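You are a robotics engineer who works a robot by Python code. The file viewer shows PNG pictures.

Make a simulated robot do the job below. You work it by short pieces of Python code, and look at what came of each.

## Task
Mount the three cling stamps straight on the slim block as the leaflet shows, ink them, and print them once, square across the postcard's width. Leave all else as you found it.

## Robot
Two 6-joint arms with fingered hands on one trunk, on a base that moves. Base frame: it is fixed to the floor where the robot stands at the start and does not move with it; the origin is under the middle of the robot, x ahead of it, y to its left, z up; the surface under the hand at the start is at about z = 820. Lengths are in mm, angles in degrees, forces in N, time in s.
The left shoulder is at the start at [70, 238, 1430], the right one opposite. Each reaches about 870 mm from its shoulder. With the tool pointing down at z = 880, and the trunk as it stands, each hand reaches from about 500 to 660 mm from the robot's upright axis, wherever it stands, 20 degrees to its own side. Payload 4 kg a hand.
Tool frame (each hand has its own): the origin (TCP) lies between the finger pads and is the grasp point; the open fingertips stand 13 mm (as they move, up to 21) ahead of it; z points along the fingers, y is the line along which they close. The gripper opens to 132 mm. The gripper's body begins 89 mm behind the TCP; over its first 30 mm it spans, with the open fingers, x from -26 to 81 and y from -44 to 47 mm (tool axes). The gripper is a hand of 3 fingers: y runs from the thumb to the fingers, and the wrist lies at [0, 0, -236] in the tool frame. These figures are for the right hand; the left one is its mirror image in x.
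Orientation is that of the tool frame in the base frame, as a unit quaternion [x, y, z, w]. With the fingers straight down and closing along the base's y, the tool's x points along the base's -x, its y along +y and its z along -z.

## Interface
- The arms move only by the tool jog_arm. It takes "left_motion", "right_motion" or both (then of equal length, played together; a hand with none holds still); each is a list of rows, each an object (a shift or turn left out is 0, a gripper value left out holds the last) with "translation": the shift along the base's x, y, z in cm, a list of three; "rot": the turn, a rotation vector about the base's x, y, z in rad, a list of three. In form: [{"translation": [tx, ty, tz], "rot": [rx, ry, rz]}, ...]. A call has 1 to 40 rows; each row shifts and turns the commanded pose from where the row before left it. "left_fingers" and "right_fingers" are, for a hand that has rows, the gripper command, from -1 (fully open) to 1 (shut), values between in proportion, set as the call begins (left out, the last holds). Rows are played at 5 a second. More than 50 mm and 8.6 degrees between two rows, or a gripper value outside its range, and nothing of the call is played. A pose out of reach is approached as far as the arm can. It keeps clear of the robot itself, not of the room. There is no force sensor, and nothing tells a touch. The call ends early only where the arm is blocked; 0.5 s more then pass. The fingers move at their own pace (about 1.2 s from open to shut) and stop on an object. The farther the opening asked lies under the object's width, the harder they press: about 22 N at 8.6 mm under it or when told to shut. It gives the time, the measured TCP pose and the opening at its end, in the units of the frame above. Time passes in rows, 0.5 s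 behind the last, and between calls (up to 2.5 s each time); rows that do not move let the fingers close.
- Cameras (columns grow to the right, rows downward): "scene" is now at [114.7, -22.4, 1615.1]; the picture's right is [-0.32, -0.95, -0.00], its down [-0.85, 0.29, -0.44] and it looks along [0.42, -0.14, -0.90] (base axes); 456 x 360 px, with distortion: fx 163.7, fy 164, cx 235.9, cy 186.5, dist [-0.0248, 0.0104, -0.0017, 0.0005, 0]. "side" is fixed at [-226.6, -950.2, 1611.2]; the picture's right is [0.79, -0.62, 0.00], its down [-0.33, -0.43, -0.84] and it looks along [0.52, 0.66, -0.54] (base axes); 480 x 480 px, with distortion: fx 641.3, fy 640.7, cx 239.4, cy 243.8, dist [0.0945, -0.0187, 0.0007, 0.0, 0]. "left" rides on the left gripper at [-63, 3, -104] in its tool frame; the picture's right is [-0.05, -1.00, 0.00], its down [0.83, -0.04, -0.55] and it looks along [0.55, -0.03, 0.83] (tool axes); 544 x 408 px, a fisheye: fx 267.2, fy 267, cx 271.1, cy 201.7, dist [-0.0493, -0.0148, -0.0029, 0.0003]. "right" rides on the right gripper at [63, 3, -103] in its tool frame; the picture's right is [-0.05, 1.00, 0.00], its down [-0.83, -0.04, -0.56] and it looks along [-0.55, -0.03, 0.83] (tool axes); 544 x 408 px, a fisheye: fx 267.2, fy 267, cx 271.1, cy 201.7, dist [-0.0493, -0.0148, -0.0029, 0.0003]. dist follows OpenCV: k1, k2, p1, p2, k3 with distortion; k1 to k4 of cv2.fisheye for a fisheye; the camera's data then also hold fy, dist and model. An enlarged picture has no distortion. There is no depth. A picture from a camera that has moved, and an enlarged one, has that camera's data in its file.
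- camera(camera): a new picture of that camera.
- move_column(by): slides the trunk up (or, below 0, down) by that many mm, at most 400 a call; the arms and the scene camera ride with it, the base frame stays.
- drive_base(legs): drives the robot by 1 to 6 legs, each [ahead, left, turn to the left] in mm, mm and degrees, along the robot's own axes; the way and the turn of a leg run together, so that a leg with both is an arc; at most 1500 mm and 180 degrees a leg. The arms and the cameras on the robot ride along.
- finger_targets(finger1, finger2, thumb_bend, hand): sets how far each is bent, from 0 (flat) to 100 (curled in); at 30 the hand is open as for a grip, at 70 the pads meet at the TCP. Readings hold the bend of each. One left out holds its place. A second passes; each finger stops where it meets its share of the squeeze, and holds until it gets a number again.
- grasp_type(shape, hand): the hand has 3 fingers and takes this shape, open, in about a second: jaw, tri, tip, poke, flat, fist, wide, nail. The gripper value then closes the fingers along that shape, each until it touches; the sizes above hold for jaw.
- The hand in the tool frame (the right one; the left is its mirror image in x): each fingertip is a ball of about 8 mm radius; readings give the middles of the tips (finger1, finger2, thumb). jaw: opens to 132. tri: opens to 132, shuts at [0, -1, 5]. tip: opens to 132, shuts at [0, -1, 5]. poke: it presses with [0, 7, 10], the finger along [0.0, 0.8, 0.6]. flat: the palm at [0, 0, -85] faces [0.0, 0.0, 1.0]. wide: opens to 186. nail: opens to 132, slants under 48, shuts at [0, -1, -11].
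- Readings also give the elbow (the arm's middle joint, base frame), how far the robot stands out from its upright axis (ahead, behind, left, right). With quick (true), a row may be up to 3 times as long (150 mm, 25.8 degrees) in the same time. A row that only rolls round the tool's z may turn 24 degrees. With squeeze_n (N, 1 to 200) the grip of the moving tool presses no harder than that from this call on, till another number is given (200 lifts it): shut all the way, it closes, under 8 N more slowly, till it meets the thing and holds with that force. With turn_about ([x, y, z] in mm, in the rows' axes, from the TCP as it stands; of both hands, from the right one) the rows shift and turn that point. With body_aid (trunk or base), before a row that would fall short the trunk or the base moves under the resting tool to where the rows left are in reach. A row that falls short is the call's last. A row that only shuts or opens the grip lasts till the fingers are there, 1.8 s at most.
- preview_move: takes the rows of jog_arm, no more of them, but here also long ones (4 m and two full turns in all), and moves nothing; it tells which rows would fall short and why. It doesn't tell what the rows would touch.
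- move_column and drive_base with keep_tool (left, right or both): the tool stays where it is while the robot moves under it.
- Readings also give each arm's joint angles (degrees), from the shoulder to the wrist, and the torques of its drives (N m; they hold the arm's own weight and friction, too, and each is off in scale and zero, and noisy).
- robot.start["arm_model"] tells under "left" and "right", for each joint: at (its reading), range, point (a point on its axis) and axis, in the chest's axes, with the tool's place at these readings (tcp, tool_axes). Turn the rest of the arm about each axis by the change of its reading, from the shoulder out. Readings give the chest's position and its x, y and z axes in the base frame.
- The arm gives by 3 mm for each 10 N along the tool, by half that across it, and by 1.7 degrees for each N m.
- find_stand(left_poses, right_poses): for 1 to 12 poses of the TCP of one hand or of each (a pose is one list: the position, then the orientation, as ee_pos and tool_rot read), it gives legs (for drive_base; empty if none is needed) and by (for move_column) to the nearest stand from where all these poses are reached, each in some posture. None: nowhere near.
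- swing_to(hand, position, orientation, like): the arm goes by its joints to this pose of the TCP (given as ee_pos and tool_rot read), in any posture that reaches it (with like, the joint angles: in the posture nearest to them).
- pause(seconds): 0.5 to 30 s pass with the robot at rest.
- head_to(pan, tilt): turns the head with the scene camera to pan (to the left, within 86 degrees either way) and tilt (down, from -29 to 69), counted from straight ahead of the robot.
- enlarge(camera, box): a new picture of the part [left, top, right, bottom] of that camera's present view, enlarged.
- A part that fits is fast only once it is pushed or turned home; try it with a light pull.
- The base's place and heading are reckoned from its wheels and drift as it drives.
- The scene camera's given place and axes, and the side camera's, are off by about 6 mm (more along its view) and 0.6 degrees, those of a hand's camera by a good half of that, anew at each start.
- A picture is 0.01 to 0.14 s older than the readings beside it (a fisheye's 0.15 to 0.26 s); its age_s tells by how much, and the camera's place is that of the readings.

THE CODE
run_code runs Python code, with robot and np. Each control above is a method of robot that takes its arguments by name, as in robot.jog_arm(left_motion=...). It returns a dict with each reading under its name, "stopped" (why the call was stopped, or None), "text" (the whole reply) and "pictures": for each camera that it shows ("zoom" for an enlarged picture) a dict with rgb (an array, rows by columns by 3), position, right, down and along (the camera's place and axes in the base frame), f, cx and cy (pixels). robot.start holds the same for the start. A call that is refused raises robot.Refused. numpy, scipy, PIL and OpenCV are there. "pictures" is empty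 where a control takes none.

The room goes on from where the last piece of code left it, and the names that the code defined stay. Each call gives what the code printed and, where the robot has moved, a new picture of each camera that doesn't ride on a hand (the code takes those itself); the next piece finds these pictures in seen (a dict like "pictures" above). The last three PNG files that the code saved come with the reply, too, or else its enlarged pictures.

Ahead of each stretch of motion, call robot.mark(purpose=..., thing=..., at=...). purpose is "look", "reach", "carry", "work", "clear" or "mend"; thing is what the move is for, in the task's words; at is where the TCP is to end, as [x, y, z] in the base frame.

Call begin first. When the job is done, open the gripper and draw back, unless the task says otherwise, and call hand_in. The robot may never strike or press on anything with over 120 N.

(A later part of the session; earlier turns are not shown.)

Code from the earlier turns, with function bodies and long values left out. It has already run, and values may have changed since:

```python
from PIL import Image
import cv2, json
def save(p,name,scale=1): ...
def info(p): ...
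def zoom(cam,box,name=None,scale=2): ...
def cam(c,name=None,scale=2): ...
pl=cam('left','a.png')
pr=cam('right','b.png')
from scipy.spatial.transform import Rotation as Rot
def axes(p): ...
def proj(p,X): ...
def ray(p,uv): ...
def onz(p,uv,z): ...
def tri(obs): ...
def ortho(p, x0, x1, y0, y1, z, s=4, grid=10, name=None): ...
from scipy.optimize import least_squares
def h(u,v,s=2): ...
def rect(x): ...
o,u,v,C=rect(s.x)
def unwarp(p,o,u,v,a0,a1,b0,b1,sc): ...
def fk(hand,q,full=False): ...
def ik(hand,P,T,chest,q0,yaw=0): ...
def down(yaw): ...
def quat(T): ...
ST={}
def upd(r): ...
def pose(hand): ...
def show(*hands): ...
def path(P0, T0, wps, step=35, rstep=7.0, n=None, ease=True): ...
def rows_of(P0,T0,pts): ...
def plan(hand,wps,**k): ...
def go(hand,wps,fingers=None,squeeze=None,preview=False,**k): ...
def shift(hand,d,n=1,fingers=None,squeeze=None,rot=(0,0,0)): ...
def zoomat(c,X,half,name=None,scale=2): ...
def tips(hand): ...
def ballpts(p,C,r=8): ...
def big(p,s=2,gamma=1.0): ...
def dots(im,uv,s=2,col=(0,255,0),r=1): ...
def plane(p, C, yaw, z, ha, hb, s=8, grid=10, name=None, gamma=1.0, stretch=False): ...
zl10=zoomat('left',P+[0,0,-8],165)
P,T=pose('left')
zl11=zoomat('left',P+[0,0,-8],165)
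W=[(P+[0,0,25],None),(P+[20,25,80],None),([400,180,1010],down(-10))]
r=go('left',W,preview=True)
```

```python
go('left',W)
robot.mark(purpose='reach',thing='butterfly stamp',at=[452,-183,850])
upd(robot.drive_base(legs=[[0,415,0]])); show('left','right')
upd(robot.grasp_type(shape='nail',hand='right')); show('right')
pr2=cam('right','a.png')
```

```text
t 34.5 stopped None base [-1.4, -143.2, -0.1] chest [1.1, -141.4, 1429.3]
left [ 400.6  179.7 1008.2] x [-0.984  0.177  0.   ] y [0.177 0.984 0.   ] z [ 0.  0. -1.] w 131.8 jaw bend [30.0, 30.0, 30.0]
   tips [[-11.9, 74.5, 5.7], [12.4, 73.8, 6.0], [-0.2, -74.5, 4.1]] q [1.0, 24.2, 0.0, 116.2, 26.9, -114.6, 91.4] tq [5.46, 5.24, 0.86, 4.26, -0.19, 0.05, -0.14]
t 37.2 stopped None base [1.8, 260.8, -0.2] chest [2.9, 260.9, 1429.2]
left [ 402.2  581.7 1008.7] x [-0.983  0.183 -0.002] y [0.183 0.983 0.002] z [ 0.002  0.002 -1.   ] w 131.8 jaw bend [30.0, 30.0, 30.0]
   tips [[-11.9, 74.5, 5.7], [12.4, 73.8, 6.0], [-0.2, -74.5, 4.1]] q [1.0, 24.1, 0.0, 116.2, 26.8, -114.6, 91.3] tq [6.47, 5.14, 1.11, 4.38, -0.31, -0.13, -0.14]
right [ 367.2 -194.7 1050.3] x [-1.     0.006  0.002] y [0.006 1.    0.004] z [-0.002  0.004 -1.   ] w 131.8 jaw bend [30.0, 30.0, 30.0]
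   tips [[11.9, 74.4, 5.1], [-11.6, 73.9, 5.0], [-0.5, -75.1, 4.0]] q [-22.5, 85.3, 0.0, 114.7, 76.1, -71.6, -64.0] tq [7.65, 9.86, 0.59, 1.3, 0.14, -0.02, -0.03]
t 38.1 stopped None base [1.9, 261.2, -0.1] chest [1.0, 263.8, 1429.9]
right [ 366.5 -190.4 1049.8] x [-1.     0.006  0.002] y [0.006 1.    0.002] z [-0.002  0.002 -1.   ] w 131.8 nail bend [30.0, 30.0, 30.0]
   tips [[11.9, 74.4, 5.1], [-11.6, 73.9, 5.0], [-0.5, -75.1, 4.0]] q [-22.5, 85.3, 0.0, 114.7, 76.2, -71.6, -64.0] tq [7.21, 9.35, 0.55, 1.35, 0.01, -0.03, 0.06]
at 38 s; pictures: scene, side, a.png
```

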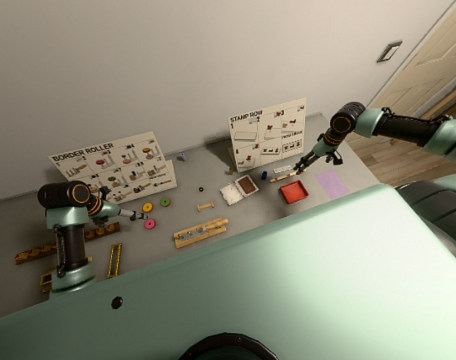

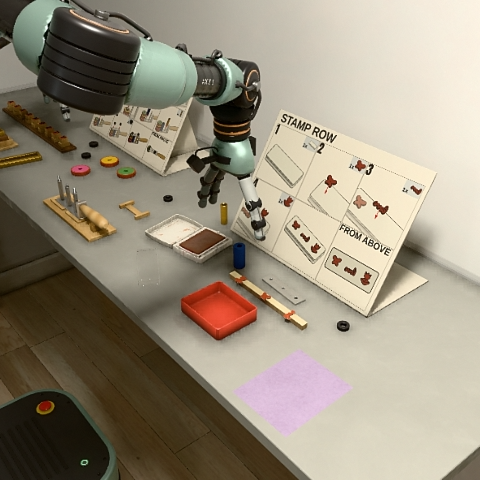

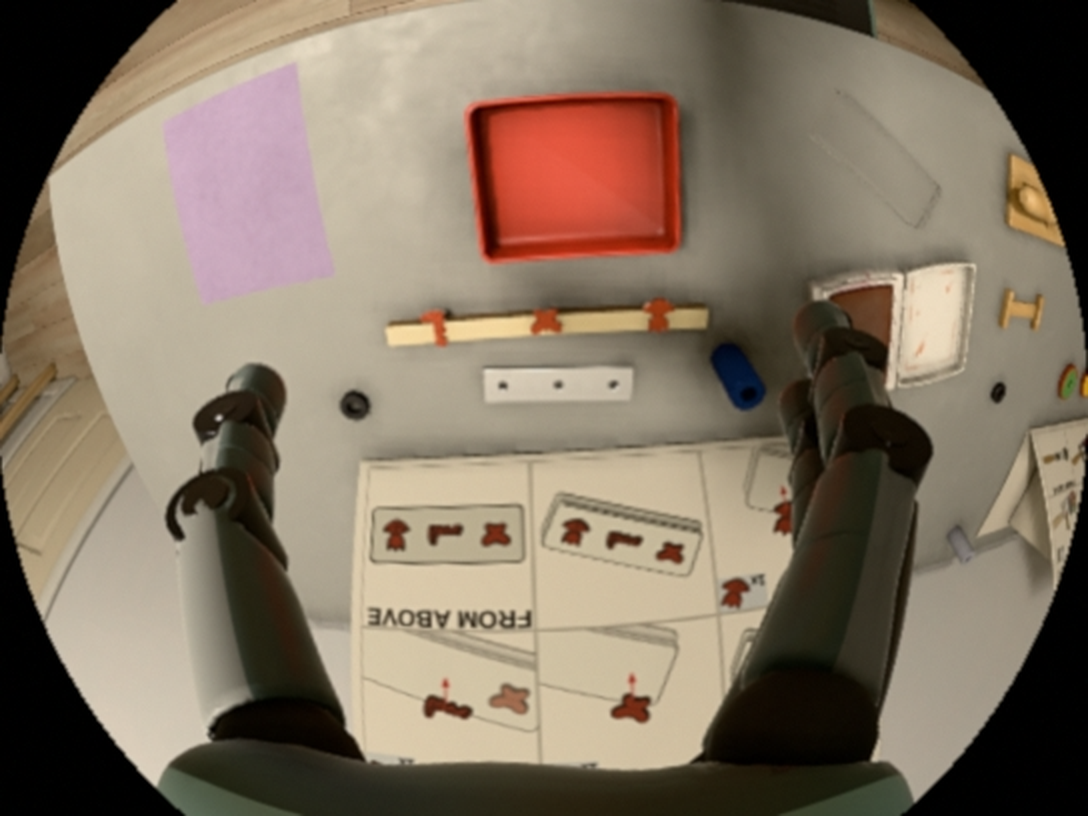

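```python
zFr=zoom('right',[178,222,268,312])
zStrip0=zoom('right',[195,90,355,230])
zBut0=zoomat('right',[452,-186,833],34); zLov0=zoomat('right',[452,-260,833],34); zTul0=zoomat('right',[452,-110,833],34)
zCard0=zoom('right',[60,20,200,160]); zBlk0=zoom('right',[385,25,485,125]); zPad0=zoom('right',[395,115,495,215])
tp=tips('right'); TP0=tp.copy(); POSE0=pose('right')
zt1=zoomat('right',(tp[0]+tp[1])/2,46); zt2=zoomat('right',tp[2],46)
ims=[]
for z_ in (zt2,zt1):
    im=big(z_,1.5,0.6)
    for C in tp: dots(im,ballpts(z_,C),1.5)
    ims.append(im)
Image.fromarray(np.hstack(ims)).save('a.png')
# leaflet plan view, rectified by its own outline
leaf2=unwarp(zFr,o,u,v,275,435,20,110,7); Image.fromarray(leaf2).save('b.png')
Image.fromarray(np.hstack([plane(zTul0,[452,-110],0,833,22,22,s=12),plane(zBut0,[452,-186],0,833,22,22,s=12),plane(zLov0,[452,-260],0,833,22,22,s=12)])).save('c.png')
```

```text
at 38 s; pictures: a.png, b.png, c.png
```

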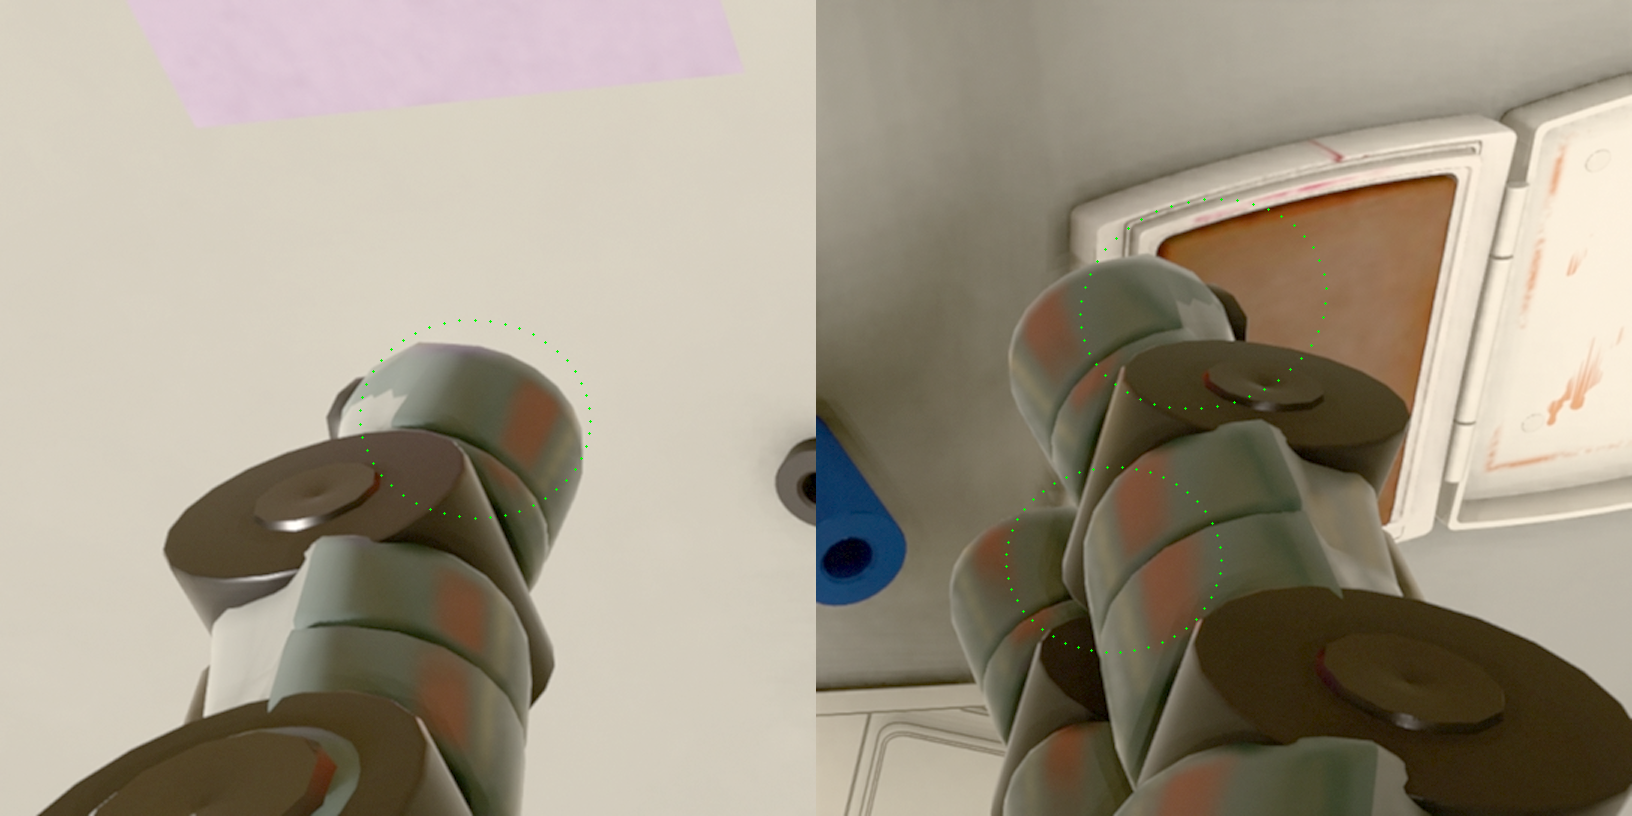

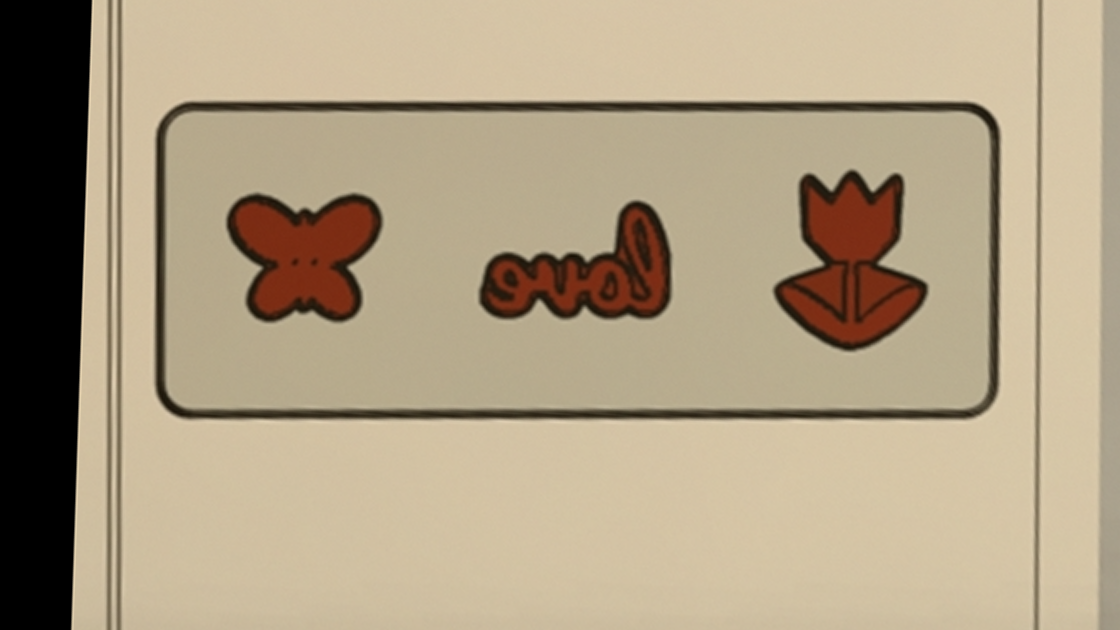

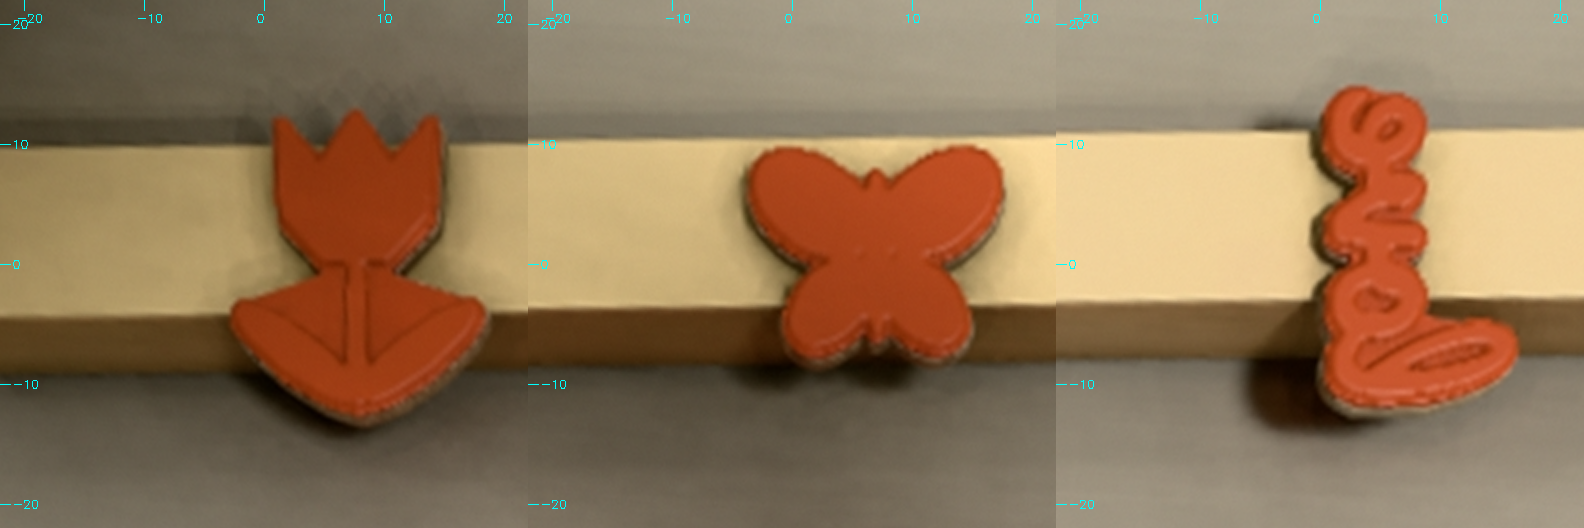

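```python
def mount(p,P,q):
    T=Rot.from_quat(q).as_matrix(); return T.T@(np.array(p['position'])-np.array(P)), axes(p)@T
for p,P_,q_ in ((pr,robot.start['right_ee_pos'],robot.start['right_tool_rot']),(pr2,ST['right_ee_pos'],ST['right_tool_rot']),(zt1,ST['right_ee_pos'],ST['right_tool_rot']),(pl,robot.start['left_ee_pos'],robot.start['left_tool_rot'])):
    a,b=mount(p,P_,q_); print(np.round(a,2),np.round(b,4).tolist())
print(pr2['position'],pr2['right'],pr2['down'],pr2['along'],pr2['dist'], zt1['f'],zt1['cx'],zt1['cy'])
r=robot.camera(camera='right'); print(r['text'], r['taken'])
# leaflet measures
g=leaf2.astype(int)
red=((g[...,0]-g[...,1]>45)|(g.sum(2)<260))
n,lab,st,ce=cv2.connectedComponentsWithStats(red.astype(np.uint8))
for i in range(1,n):
    if st[i,4]>1500: print(i,st[i],np.round(ce[i],1))
```

```text
[  63.1     3.14 -102.56] [[-0.0536, 0.9985, 0.0035], [-0.8302, -0.0426, -0.5558], [-0.5549, -0.0327, 0.8313]]
[  61.22    2.54 -102.77] [[-0.051, 0.9987, 0.0007], [-0.8315, -0.042, -0.554], [-0.5532, -0.0289, 0.8325]]
[  61.22    2.54 -102.77] [[-0.051, 0.9987, 0.0007], [-0.8315, -0.042, -0.554], [-0.5532, -0.0289, 0.8325]]
[ -63.29    3.73 -103.29] [[-0.0522, -0.9986, 0.0006], [0.8312, -0.0438, -0.5543], [0.5536, -0.0284, 0.8323]]
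[ 305.5 -187.7 1152.7] [0.057  0.9984 0.0012] [ 0.8323 -0.0481  0.5522] [ 0.5514 -0.0305 -0.8337] [-0.0493 -0.0148 -0.0029  0.0003] 985.1 -382.0 389.6
taken 
1 [    0     0    92   630 51344] [ 40.5 301.2]
2 [  156   103   843   315 16936] [573.  255.7]
3 [  774   171   153   180 17091] [850.6 263.9]
4 [  227   194   155   128 14382] [304. 254.]
5 [  480   201   191   118 13247] [588.3 275.5]
at 38 s; pictures: none, as the robot has not moved
```

```python
def orthn(A):
    U,S,V=np.linalg.svd(np.array(A,float)); return U@V
MNT={'right':(np.array([63.1,3.1,-102.7]),orthn([[-0.0522,0.9986,0.001],[-0.8311,-0.043,-0.5545],[-0.5537,-0.029,0.8322]])),
     'left':(np.array([-63.2,3.4,-103.5]),orthn([[-0.0522,-0.9986,0.0006],[0.8312,-0.0435,-0.5543],[0.5536,-0.0286,0.8323]]))}
def toolpose(p,hand='right'):
    m,A=MNT[hand]; T=orthn(axes(p).T@A); return np.array(p['position'])-T@m,T
def sync(hand):
    p=cam(hand); P,T=toolpose(p,hand); ST[hand+'_ee_pos']=np.round(P,1).tolist(); ST[hand+'_tool_rot']=quat(T); return p
sync('right'); show('right')
robot.mark(purpose='reach',thing='butterfly stamp',at=[455,-193,838])
W=[([440,-193,940],down(0)),([455,-193,875],down(0))]
r=go('right',W,preview=True)
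if 'fall short' not in r['text']:
    go('right',W,fingers=0.5)
    pr3=sync('right'); save(pr3,'a.png',2); show('right')
    P,T=pose('right')
    zd=zoomat('side',P+[0,0,-10],40,'b.png')
    zr=zoomat('right',P+[0,0,-15],68,'c.png')
```

```text
t 38.1 stopped None base [1.9, 261.2, -0.1] chest [1.0, 263.8, 1429.9]
right [ 368.3 -190.9 1049.8] x [-1.     0.005  0.003] y [0.005 1.    0.002] z [-0.003  0.002 -1.   ] w 131.8 nail bend [30.0, 30.0, 30.0]
   tips [[11.9, 74.4, 5.1], [-11.6, 73.9, 5.0], [-0.5, -75.1, 4.0]] q [-22.5, 85.3, 0.0, 114.7, 76.2, -71.6, -64.0] tq [7.21, 9.35, 0.55, 1.35, 0.01, -0.03, 0.06]
7 rows: every row is in reach
right fingertips at the last pose, as now bent (base frame): [[439.0, -119.0, 872.0], [463.0, -119.0, 872.0], [452.0, -268.0, 873.0]]
t 40.9 stopped None base [1.9, 261.2, -0.1] chest [1.4, 263.9, 1429.9]
right [ 453.1 -193.   875.7] x [-1.     0.004  0.002] y [0.004 1.    0.002] z [-0.002  0.002 -1.   ] w 33.7 nail bend [65.0, 65.0, 49.0]
   tips [[12.0, 24.1, -11.1], [-11.9, 24.0, -11.1], [0.3, -25.6, -11.5]] q [9.4, 30.2, 0.0, 74.6, 29.8, -86.0, -97.7] tq [10.33, 7.4, 0.58, 6.94, 0.15, -0.07, 0.15]
t 40.9 stopped None base [1.9, 261.2, -0.1] chest [1.4, 263.9, 1429.9]
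right [ 453.  -192.5  875. ] x [-1.     0.005  0.001] y [0.005 1.    0.003] z [-0.001  0.003 -1.   ] w 33.7 nail bend [65.0, 65.0, 49.0]
   tips [[12.0, 24.1, -11.1], [-11.9, 24.0, -11.1], [0.3, -25.6, -11.5]] q [9.4, 30.2, 0.0, 74.6, 29.8, -86.0, -97.7] tq [10.33, 7.4, 0.58, 6.94, 0.15, -0.07, 0.15]
at 41 s; pictures: scene, side, a.png, b.png, c.png
```

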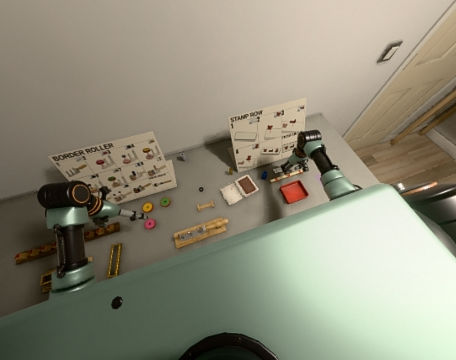

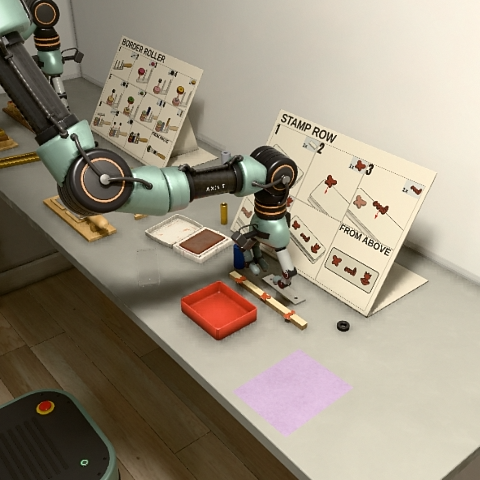

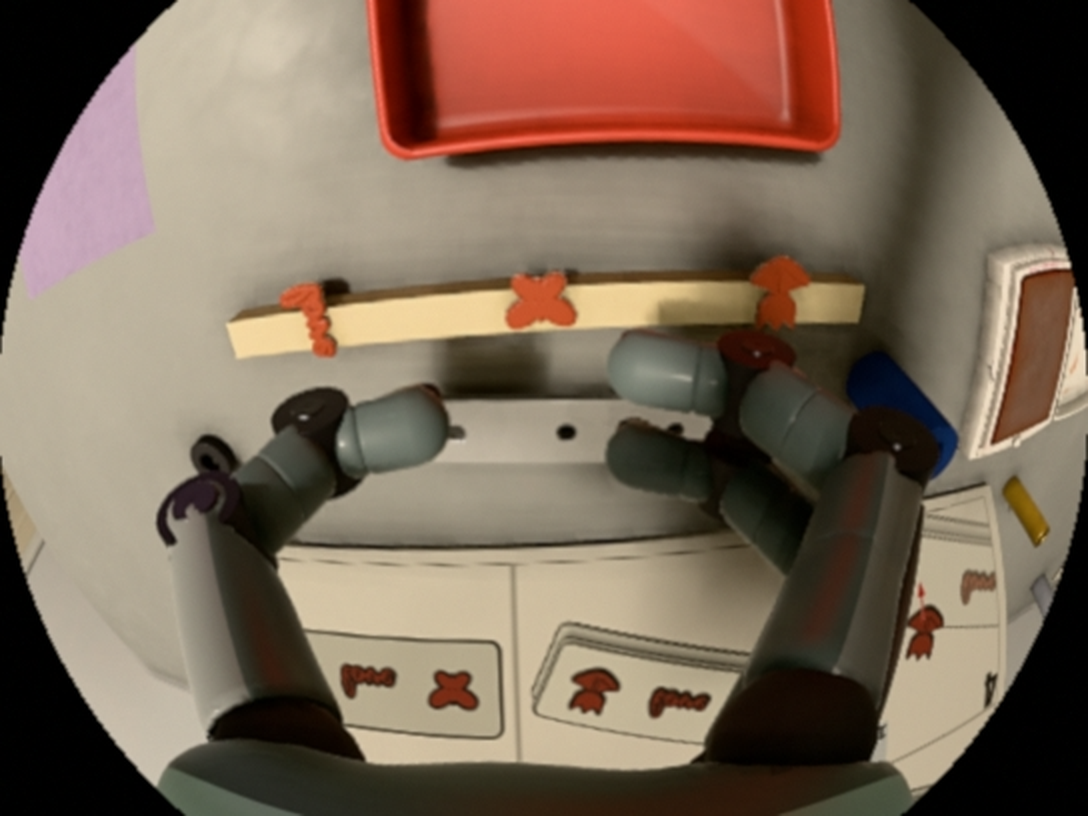

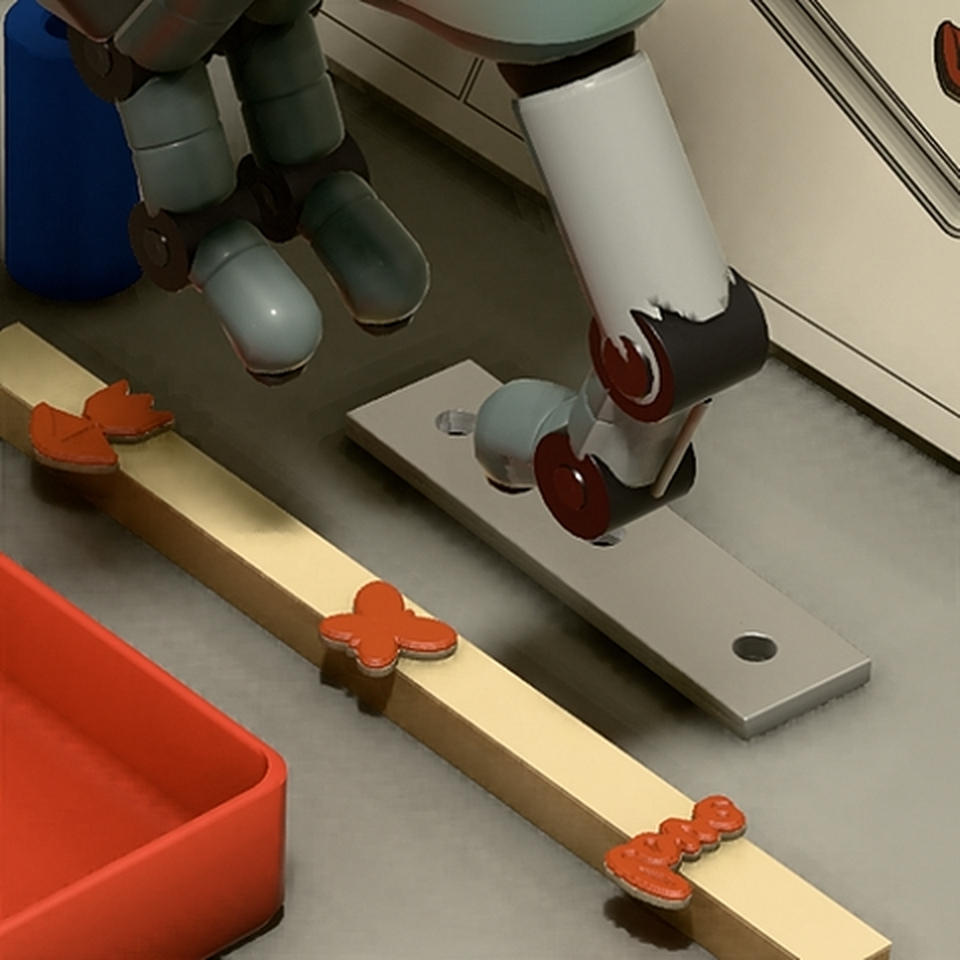

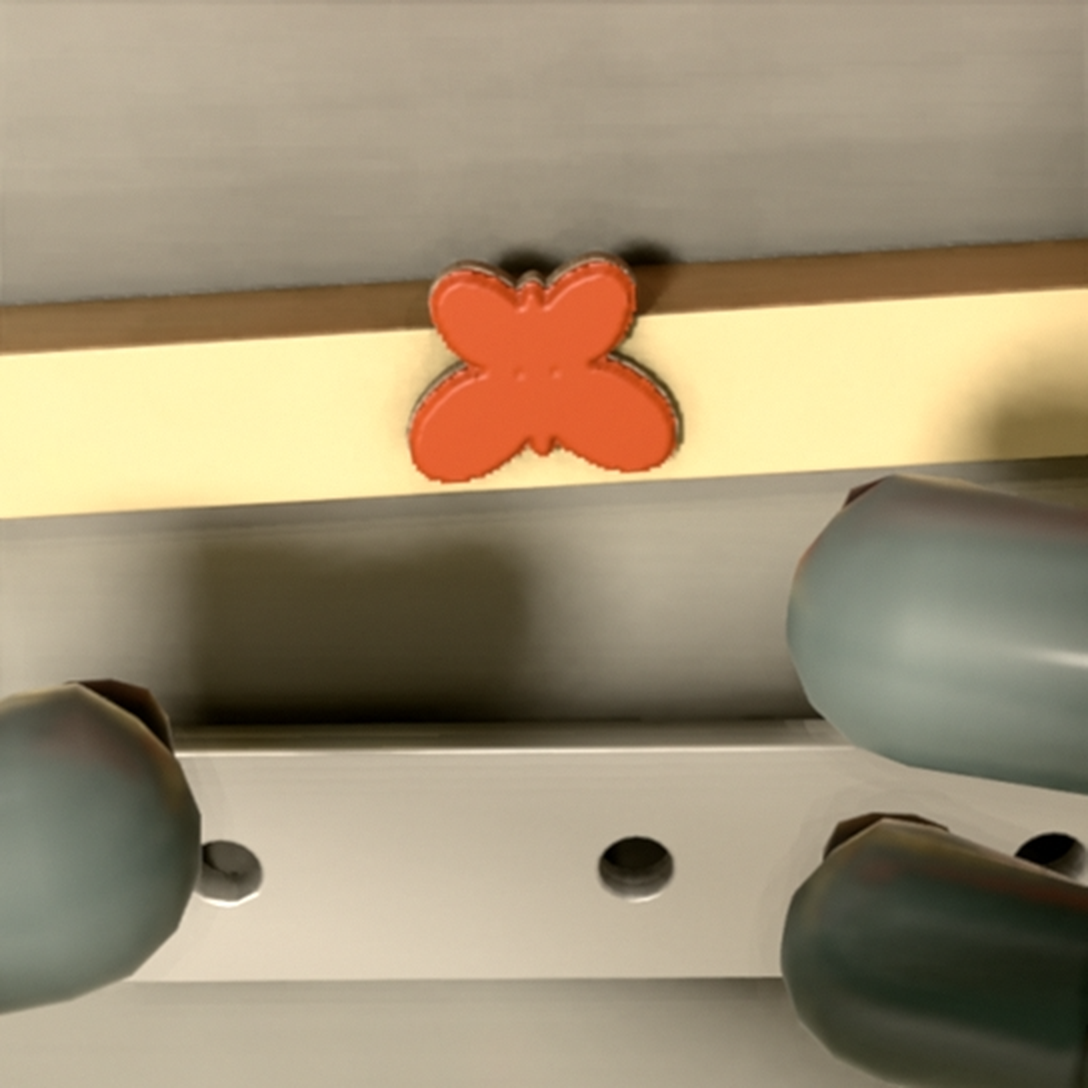

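```python
tp=tips('right'); POSE3=pose('right'); TIP3=np.array(ST['right_fingertips'])
zTh=zoomat('right',tp[2],46); zFi=zoomat('right',(tp[0]+tp[1])/2,46)
zSd=zoomat('side',POSE3[0]+[0,0,0],30)
zBut1=zoomat('right',[452,-193,833],40); zLov1=zoomat('right',[452,-268,833],40); zTul1=zoomat('right',[452,-117,833],40)
zSdB=zoomat('side',[452,-190,833],40)
ims=[]
for z_ in (zTh,zFi):
    im=big(z_,1.5,0.6)
    for C in tp: dots(im,ballpts(z_,C),1.5)
    ims.append(im)
Image.fromarray(np.hstack(ims)).save('a.png')
im=big(zSd,2.5,0.6)
for C in tp: dots(im,ballpts(zSd,C),2.5)
Image.fromarray(im).save('b.png')
zSc=zoomat('scene',POSE3[0],24)
im=big(zSc,2.5,0.6)
for C in tp: dots(im,ballpts(zSc,C),2.5)
Image.fromarray(im).save('c.png')
```

```text
at 41 s; pictures: a.png, b.png, c.png
```

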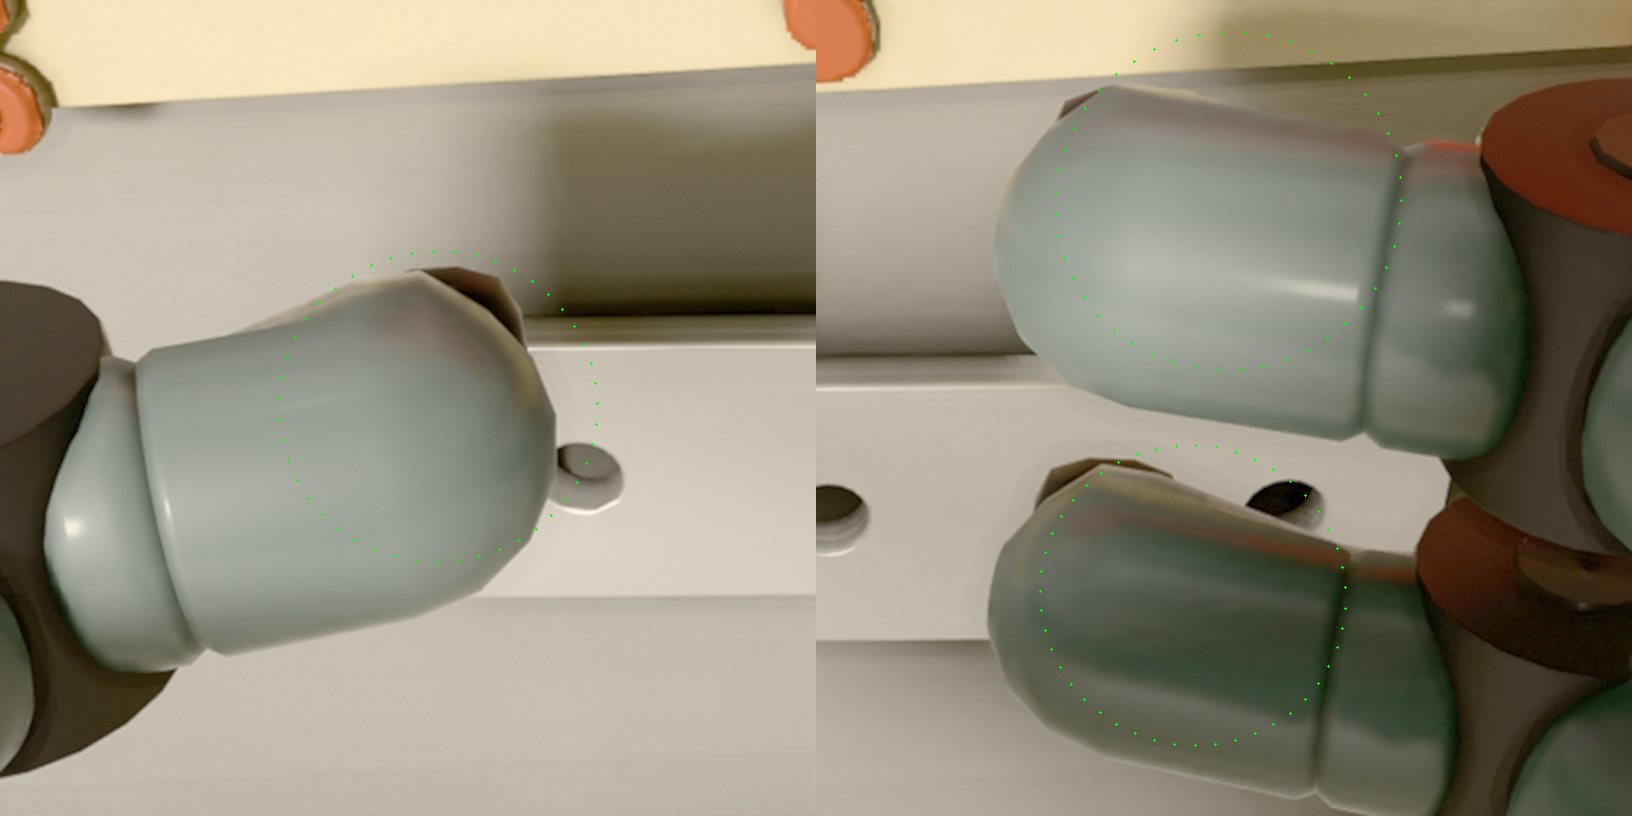

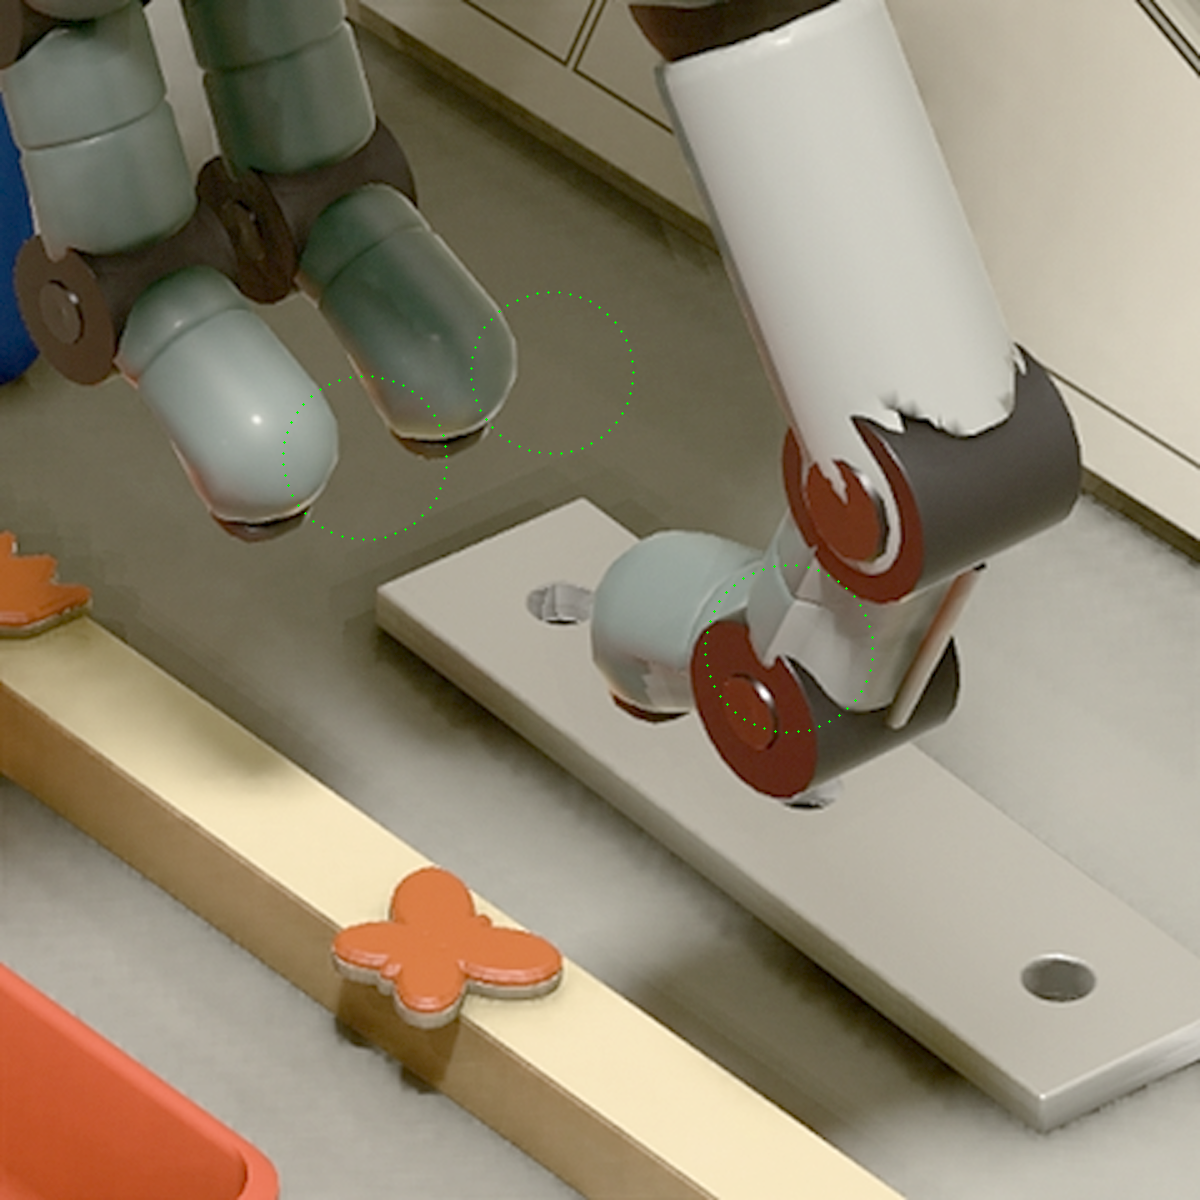

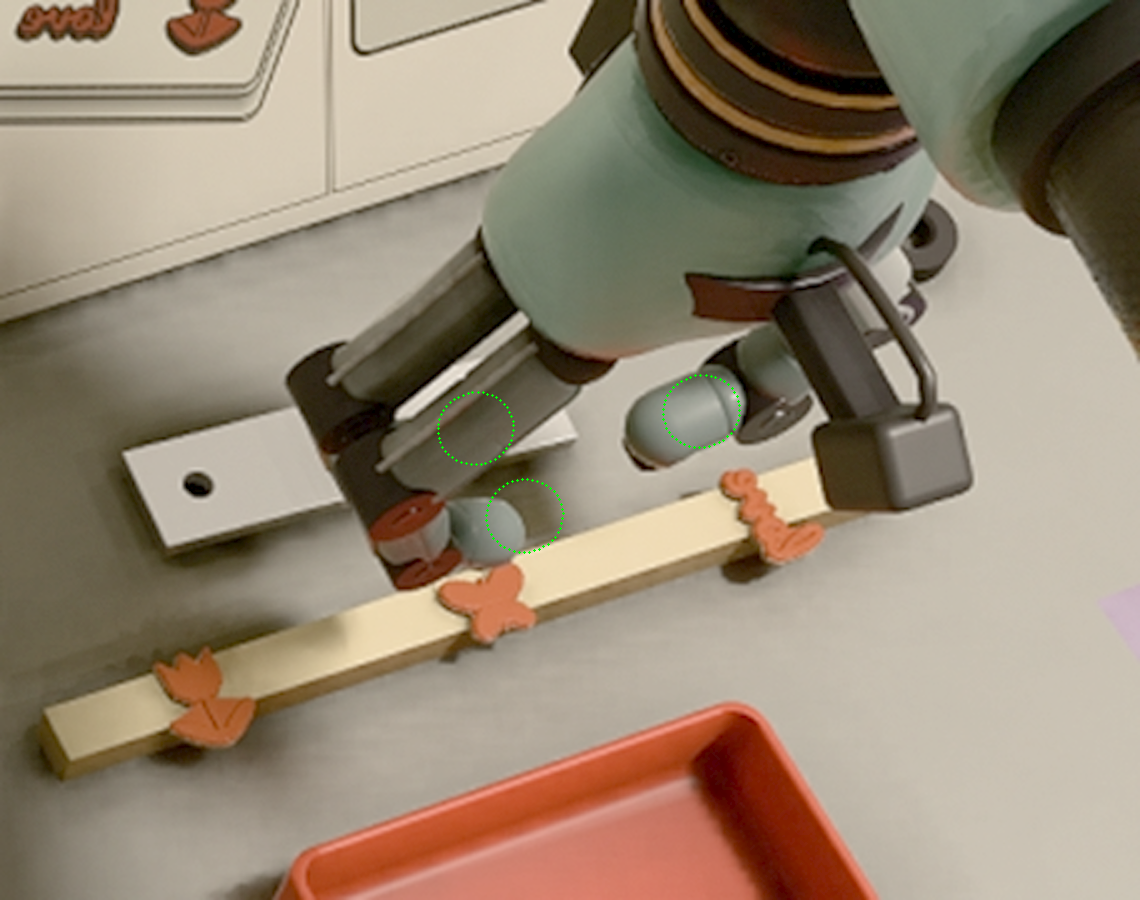

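```python
def tcam(p,hand='right',cal=None):
    # the picture's camera in the tool frame (with calibration)
    m,A=MNT[hand]; q=dict(p)
    if cal is not None:
        m=m+cal[:3]@A; A=A@Rot.from_rotvec(np.radians(cal[3:])).as_matrix().T
    q['position']=m; q['right'],q['down'],q['along']=A; return q
def wcam(p,hand='right',pose_=None):
    P,T=pose_ if pose_ is not None else toolpose(p,hand); q=tcam(p,hand,CAL[hand])
    q['position']=P+T@q['position']
    for k in ('right','down','along'): q[k]=T@q[k]
    return q
def g15(u,v,off=0): return h(u-off,v,1.5)
tipO=np.array([[11.9,74.4,5.1],[-11.6,73.9,5.0],[-0.5,-75.1,4.0]])
OBS=[(zt2,tipO[2],[g15(582,460),g15(570,410),g15(540,372),g15(490,349),g15(575,500)]),
     (zt1,tipO[0],[g15(1009,360,816),g15(1020,312,816),g15(1060,275,816),g15(1110,258,816),g15(1020,400,816)]),
     (zt1,tipO[1],[g15(950,595,816),g15(962,555,816),g15(1000,522,816),g15(960,635,816)]),
     (zTh,TIP3[2],[g15(555,440),g15(548,395),g15(530,540),g15(482,590),g15(525,348)]),
     (zFi,TIP3[0],[g15(995,245,816),g15(1005,190,816),g15(1020,340,816),g15(1075,387,816),g15(1130,405,816)]),
     (zFi,TIP3[1],[g15(988,610,816),g15(1000,550,816),g15(1005,685,816),g15(1045,724,816),g15(1110,757,816)])]
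def res(x):
    out=[]
    for p,C,pts in OBS:
        q=tcam(p,'right',x[:6])
        for uv in pts:
            o_,w=ray(q,uv); d=C-o_; out.append((np.linalg.norm(d-w*(d@w))-x[6])/0.5)
    return np.r_[out,x[:2]/2.5,x[2]/4,x[3:6]/0.3,(x[6]-8)/0.4]
s=least_squares(res,[0,0,0,0,0,0,8.]); print(np.round(s.x,2),np.round(s.fun*0.5,1))
CAL={'right':s.x[:6].copy(),'left':np.array([2.5,-0.7,-2.5,0,0,0])}
zTr0=zStrip0; zTr1=zoom('right',[180,0,430,180])
save(zTr0,'a.png',2); save(zTr1,'b.png',2)
```

```text
[ 2.19 -1.58 -3.47 -0.02 -0.02 -0.17  8.14] [-0.2 -0.1  0.5  0.9  0.1  0.4  0.6  0.2 -0.2  0.2 -0.2 -0.2 -0.4 -0.1
 -0.5 -0.6  0.4  1.1 -0.6 -0.1 -0.1  0.2  0.1  0.  -0.2 -0.  -0.2 -0.6
 -0.4  0.4 -0.3 -0.4 -0.  -0.  -0.3  0.2]
at 41 s; pictures: a.png, b.png
```

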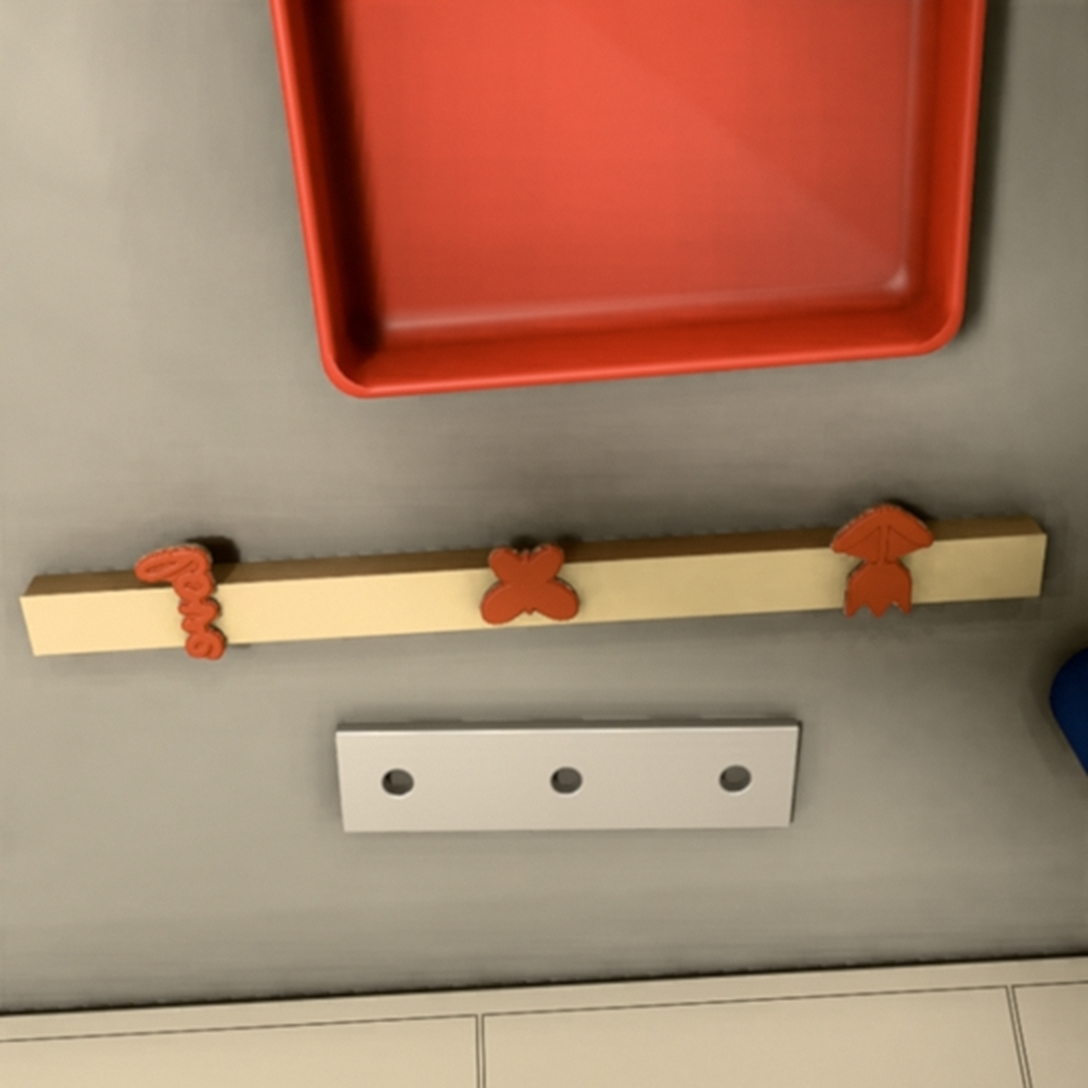

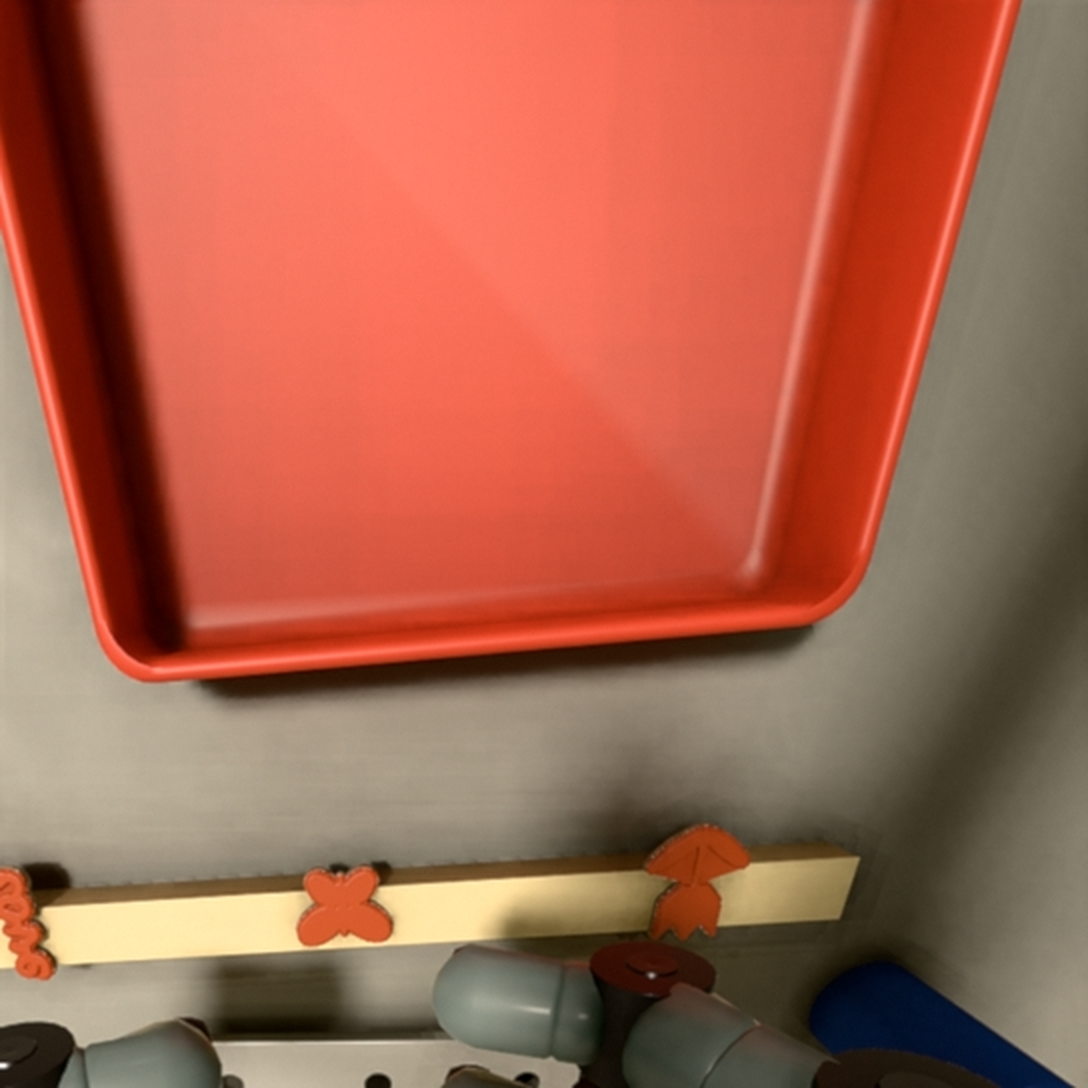

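```python
A_,B_=wcam(zTr0),wcam(zTr1)
print('tray corner R',tri([(A_,h(333,382)),(B_,h(112,662))]),' L',tri([(A_,h(952,340)),(B_,h(847,602))]))
print('strip top near L',tri([(A_,h(1047,534)),(B_,h(861,857))]),'far L',tri([(A_,h(1039,595)),(B_,h(841,917))]),'bottom',tri([(A_,h(1030,517)),(B_,h(836,845))]))
def redness(im):
    g=im.astype(np.float32); return np.clip(((g[...,0]-g[...,1])/(g[...,0]+g[...,1]+10)-0.2)/0.1,0,1)
def blob(im,s,near=None,close=True):
    m=(redness(im)>0.5).astype(np.uint8)
    if close: m=cv2.morphologyEx(m,cv2.MORPH_CLOSE,np.ones((3,3)))
    n,lab,st,ce=cv2.connectedComponentsWithStats(m)
    c=np.array([im.shape[1],im.shape[0]])/2 if near is None else np.array(near)
    k=[i for i in range(1,n) if st[i,4]>40*s*s]
    i=min(k,key=lambda i:np.linalg.norm(ce[i]-c)); mm=(lab==i).astype(np.uint8)
    cs,_=cv2.findContours(mm,cv2.RETR_EXTERNAL,cv2.CHAIN_APPROX_NONE); mm=np.zeros_like(mm); cv2.drawContours(mm,cs,-1,1,-1)
    return mm
for nm,a,b,C in (('but',zBut0,zBut1,[452,-191]),('lov',zLov0,zLov1,[452,-266]),('tul',zTul0,zTul1,[452,-115])):
    for z in (828,831,834,837):
        out=[]
        for p in (a,b):
            im=plane(wcam(p),C,0,z,20,20,s=10,grid=0); m=blob(im,10); yy,xx=np.nonzero(m)
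            out.append([C[0]+20-(yy.mean()+.5)/10,C[1]+20-(xx.mean()+.5)/10,np.sqrt(m.sum())/10,(np.ptp(xx)+1)/10,(np.ptp(yy)+1)/10])
        print(nm,z,np.round(out,2).tolist())
```

```text
tray corner R (array([ 396.54664757, -223.53280841,  856.81816953]), [0.49, 0.49])  L (array([ 395.60877273, -109.4802315 ,  852.35300876]), [1.23, 1.23])
strip top near L (array([443.58261456, -80.37713801, 833.76085215]), [1.08, 1.08]) far L (array([457.29716045, -80.34085392, 834.0738528 ]), [1.27, 1.27]) bottom (array([442.56420146, -82.40104374, 827.57844822]), [0.76, 0.76])
but 828 [[453.03, -189.73, 17.6, 22.3, 19.0], [450.84, -190.58, 17.29, 22.3, 18.6]]
but 831 [[451.64, -189.7, 17.44, 22.4, 18.8], [449.58, -190.5, 16.95, 21.8, 18.3]]
but 834 [[450.26, -189.65, 17.28, 22.2, 18.7], [448.32, -190.44, 16.6, 21.4, 17.8]]
but 837 [[448.88, -189.61, 17.11, 21.9, 18.5], [447.05, -190.37, 16.26, 20.9, 17.5]]
lov 828 [[451.88, -264.79, 16.23, 17.0, 27.4], [449.02, -266.74, 16.59, 17.3, 28.0]]
lov 831 [[450.51, -264.06, 16.09, 16.9, 27.1], [447.8, -265.17, 16.27, 17.0, 27.4]]
lov 834 [[449.13, -263.33, 15.94, 16.7, 26.9], [446.57, -263.6, 15.94, 16.7, 26.9]]
lov 837 [[447.76, -262.6, 15.79, 16.5, 26.6], [445.35, -262.02, 15.62, 16.3, 26.3]]
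tul 828 [[451.2, -113.31, 18.61, 22.1, 27.3], [448.56, -112.02, 19.12, 22.7, 27.1]]
tul 831 [[449.83, -113.97, 18.44, 21.8, 27.0], [447.34, -113.5, 18.74, 22.3, 26.6]]
tul 834 [[448.46, -114.63, 18.28, 21.6, 26.7], [446.12, -114.98, 18.36, 21.8, 26.1]]
tul 837 [[447.09, -115.29, 18.11, 21.5, 26.5], [444.91, -116.46, 17.98, 21.3, 25.5]]
at 41 s; pictures: none, as the robot has not moved
```

```python
zJ1=zoom('right',[70,170,190,290],'a.png'); zJ2=zoom('right',[350,145,480,275],'b.png')
q=tcam(pr3,'right',CAL['right'])
def onx(q,uv,x):
    o_,w=ray(q,uv); return o_+w*(x-o_[0])/w[0]
for xx in (9,11):
    print('thumb DIP',onx(q,h(309,411),xx),'PIP',onx(q,h(197,503),xx+1))
    print('f1 DIP',onx(q,h(755,348),12+xx),'PIP',onx(q,h(893,445),13+xx))
print('blue tube',tri([(wcam(pr2),h(748,393)),(wcam(pr3),h(938,447))]), onz(wcam(pr2),h(728,360),820))
```

```text
thumb DIP [  9.         -47.31225529 -17.84963664] PIP [ 10.         -60.92362881 -48.46962375]
f1 DIP [ 21.          43.20088306 -20.75486379] PIP [ 22.          55.98983589 -53.30882088]
thumb DIP [ 11.         -45.46774148 -20.8855186 ] PIP [ 12.         -58.56211318 -50.47026466]
f1 DIP [ 23.          41.53185264 -24.46784153] PIP [ 24.          53.704676   -55.63348729]
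blue tube (array([484.20557455, -59.25081496, 874.46329863]), [2.21, 2.21]) [492.20596455 -56.2489379  820.        ]
at 41 s; pictures: a.png, b.png
```

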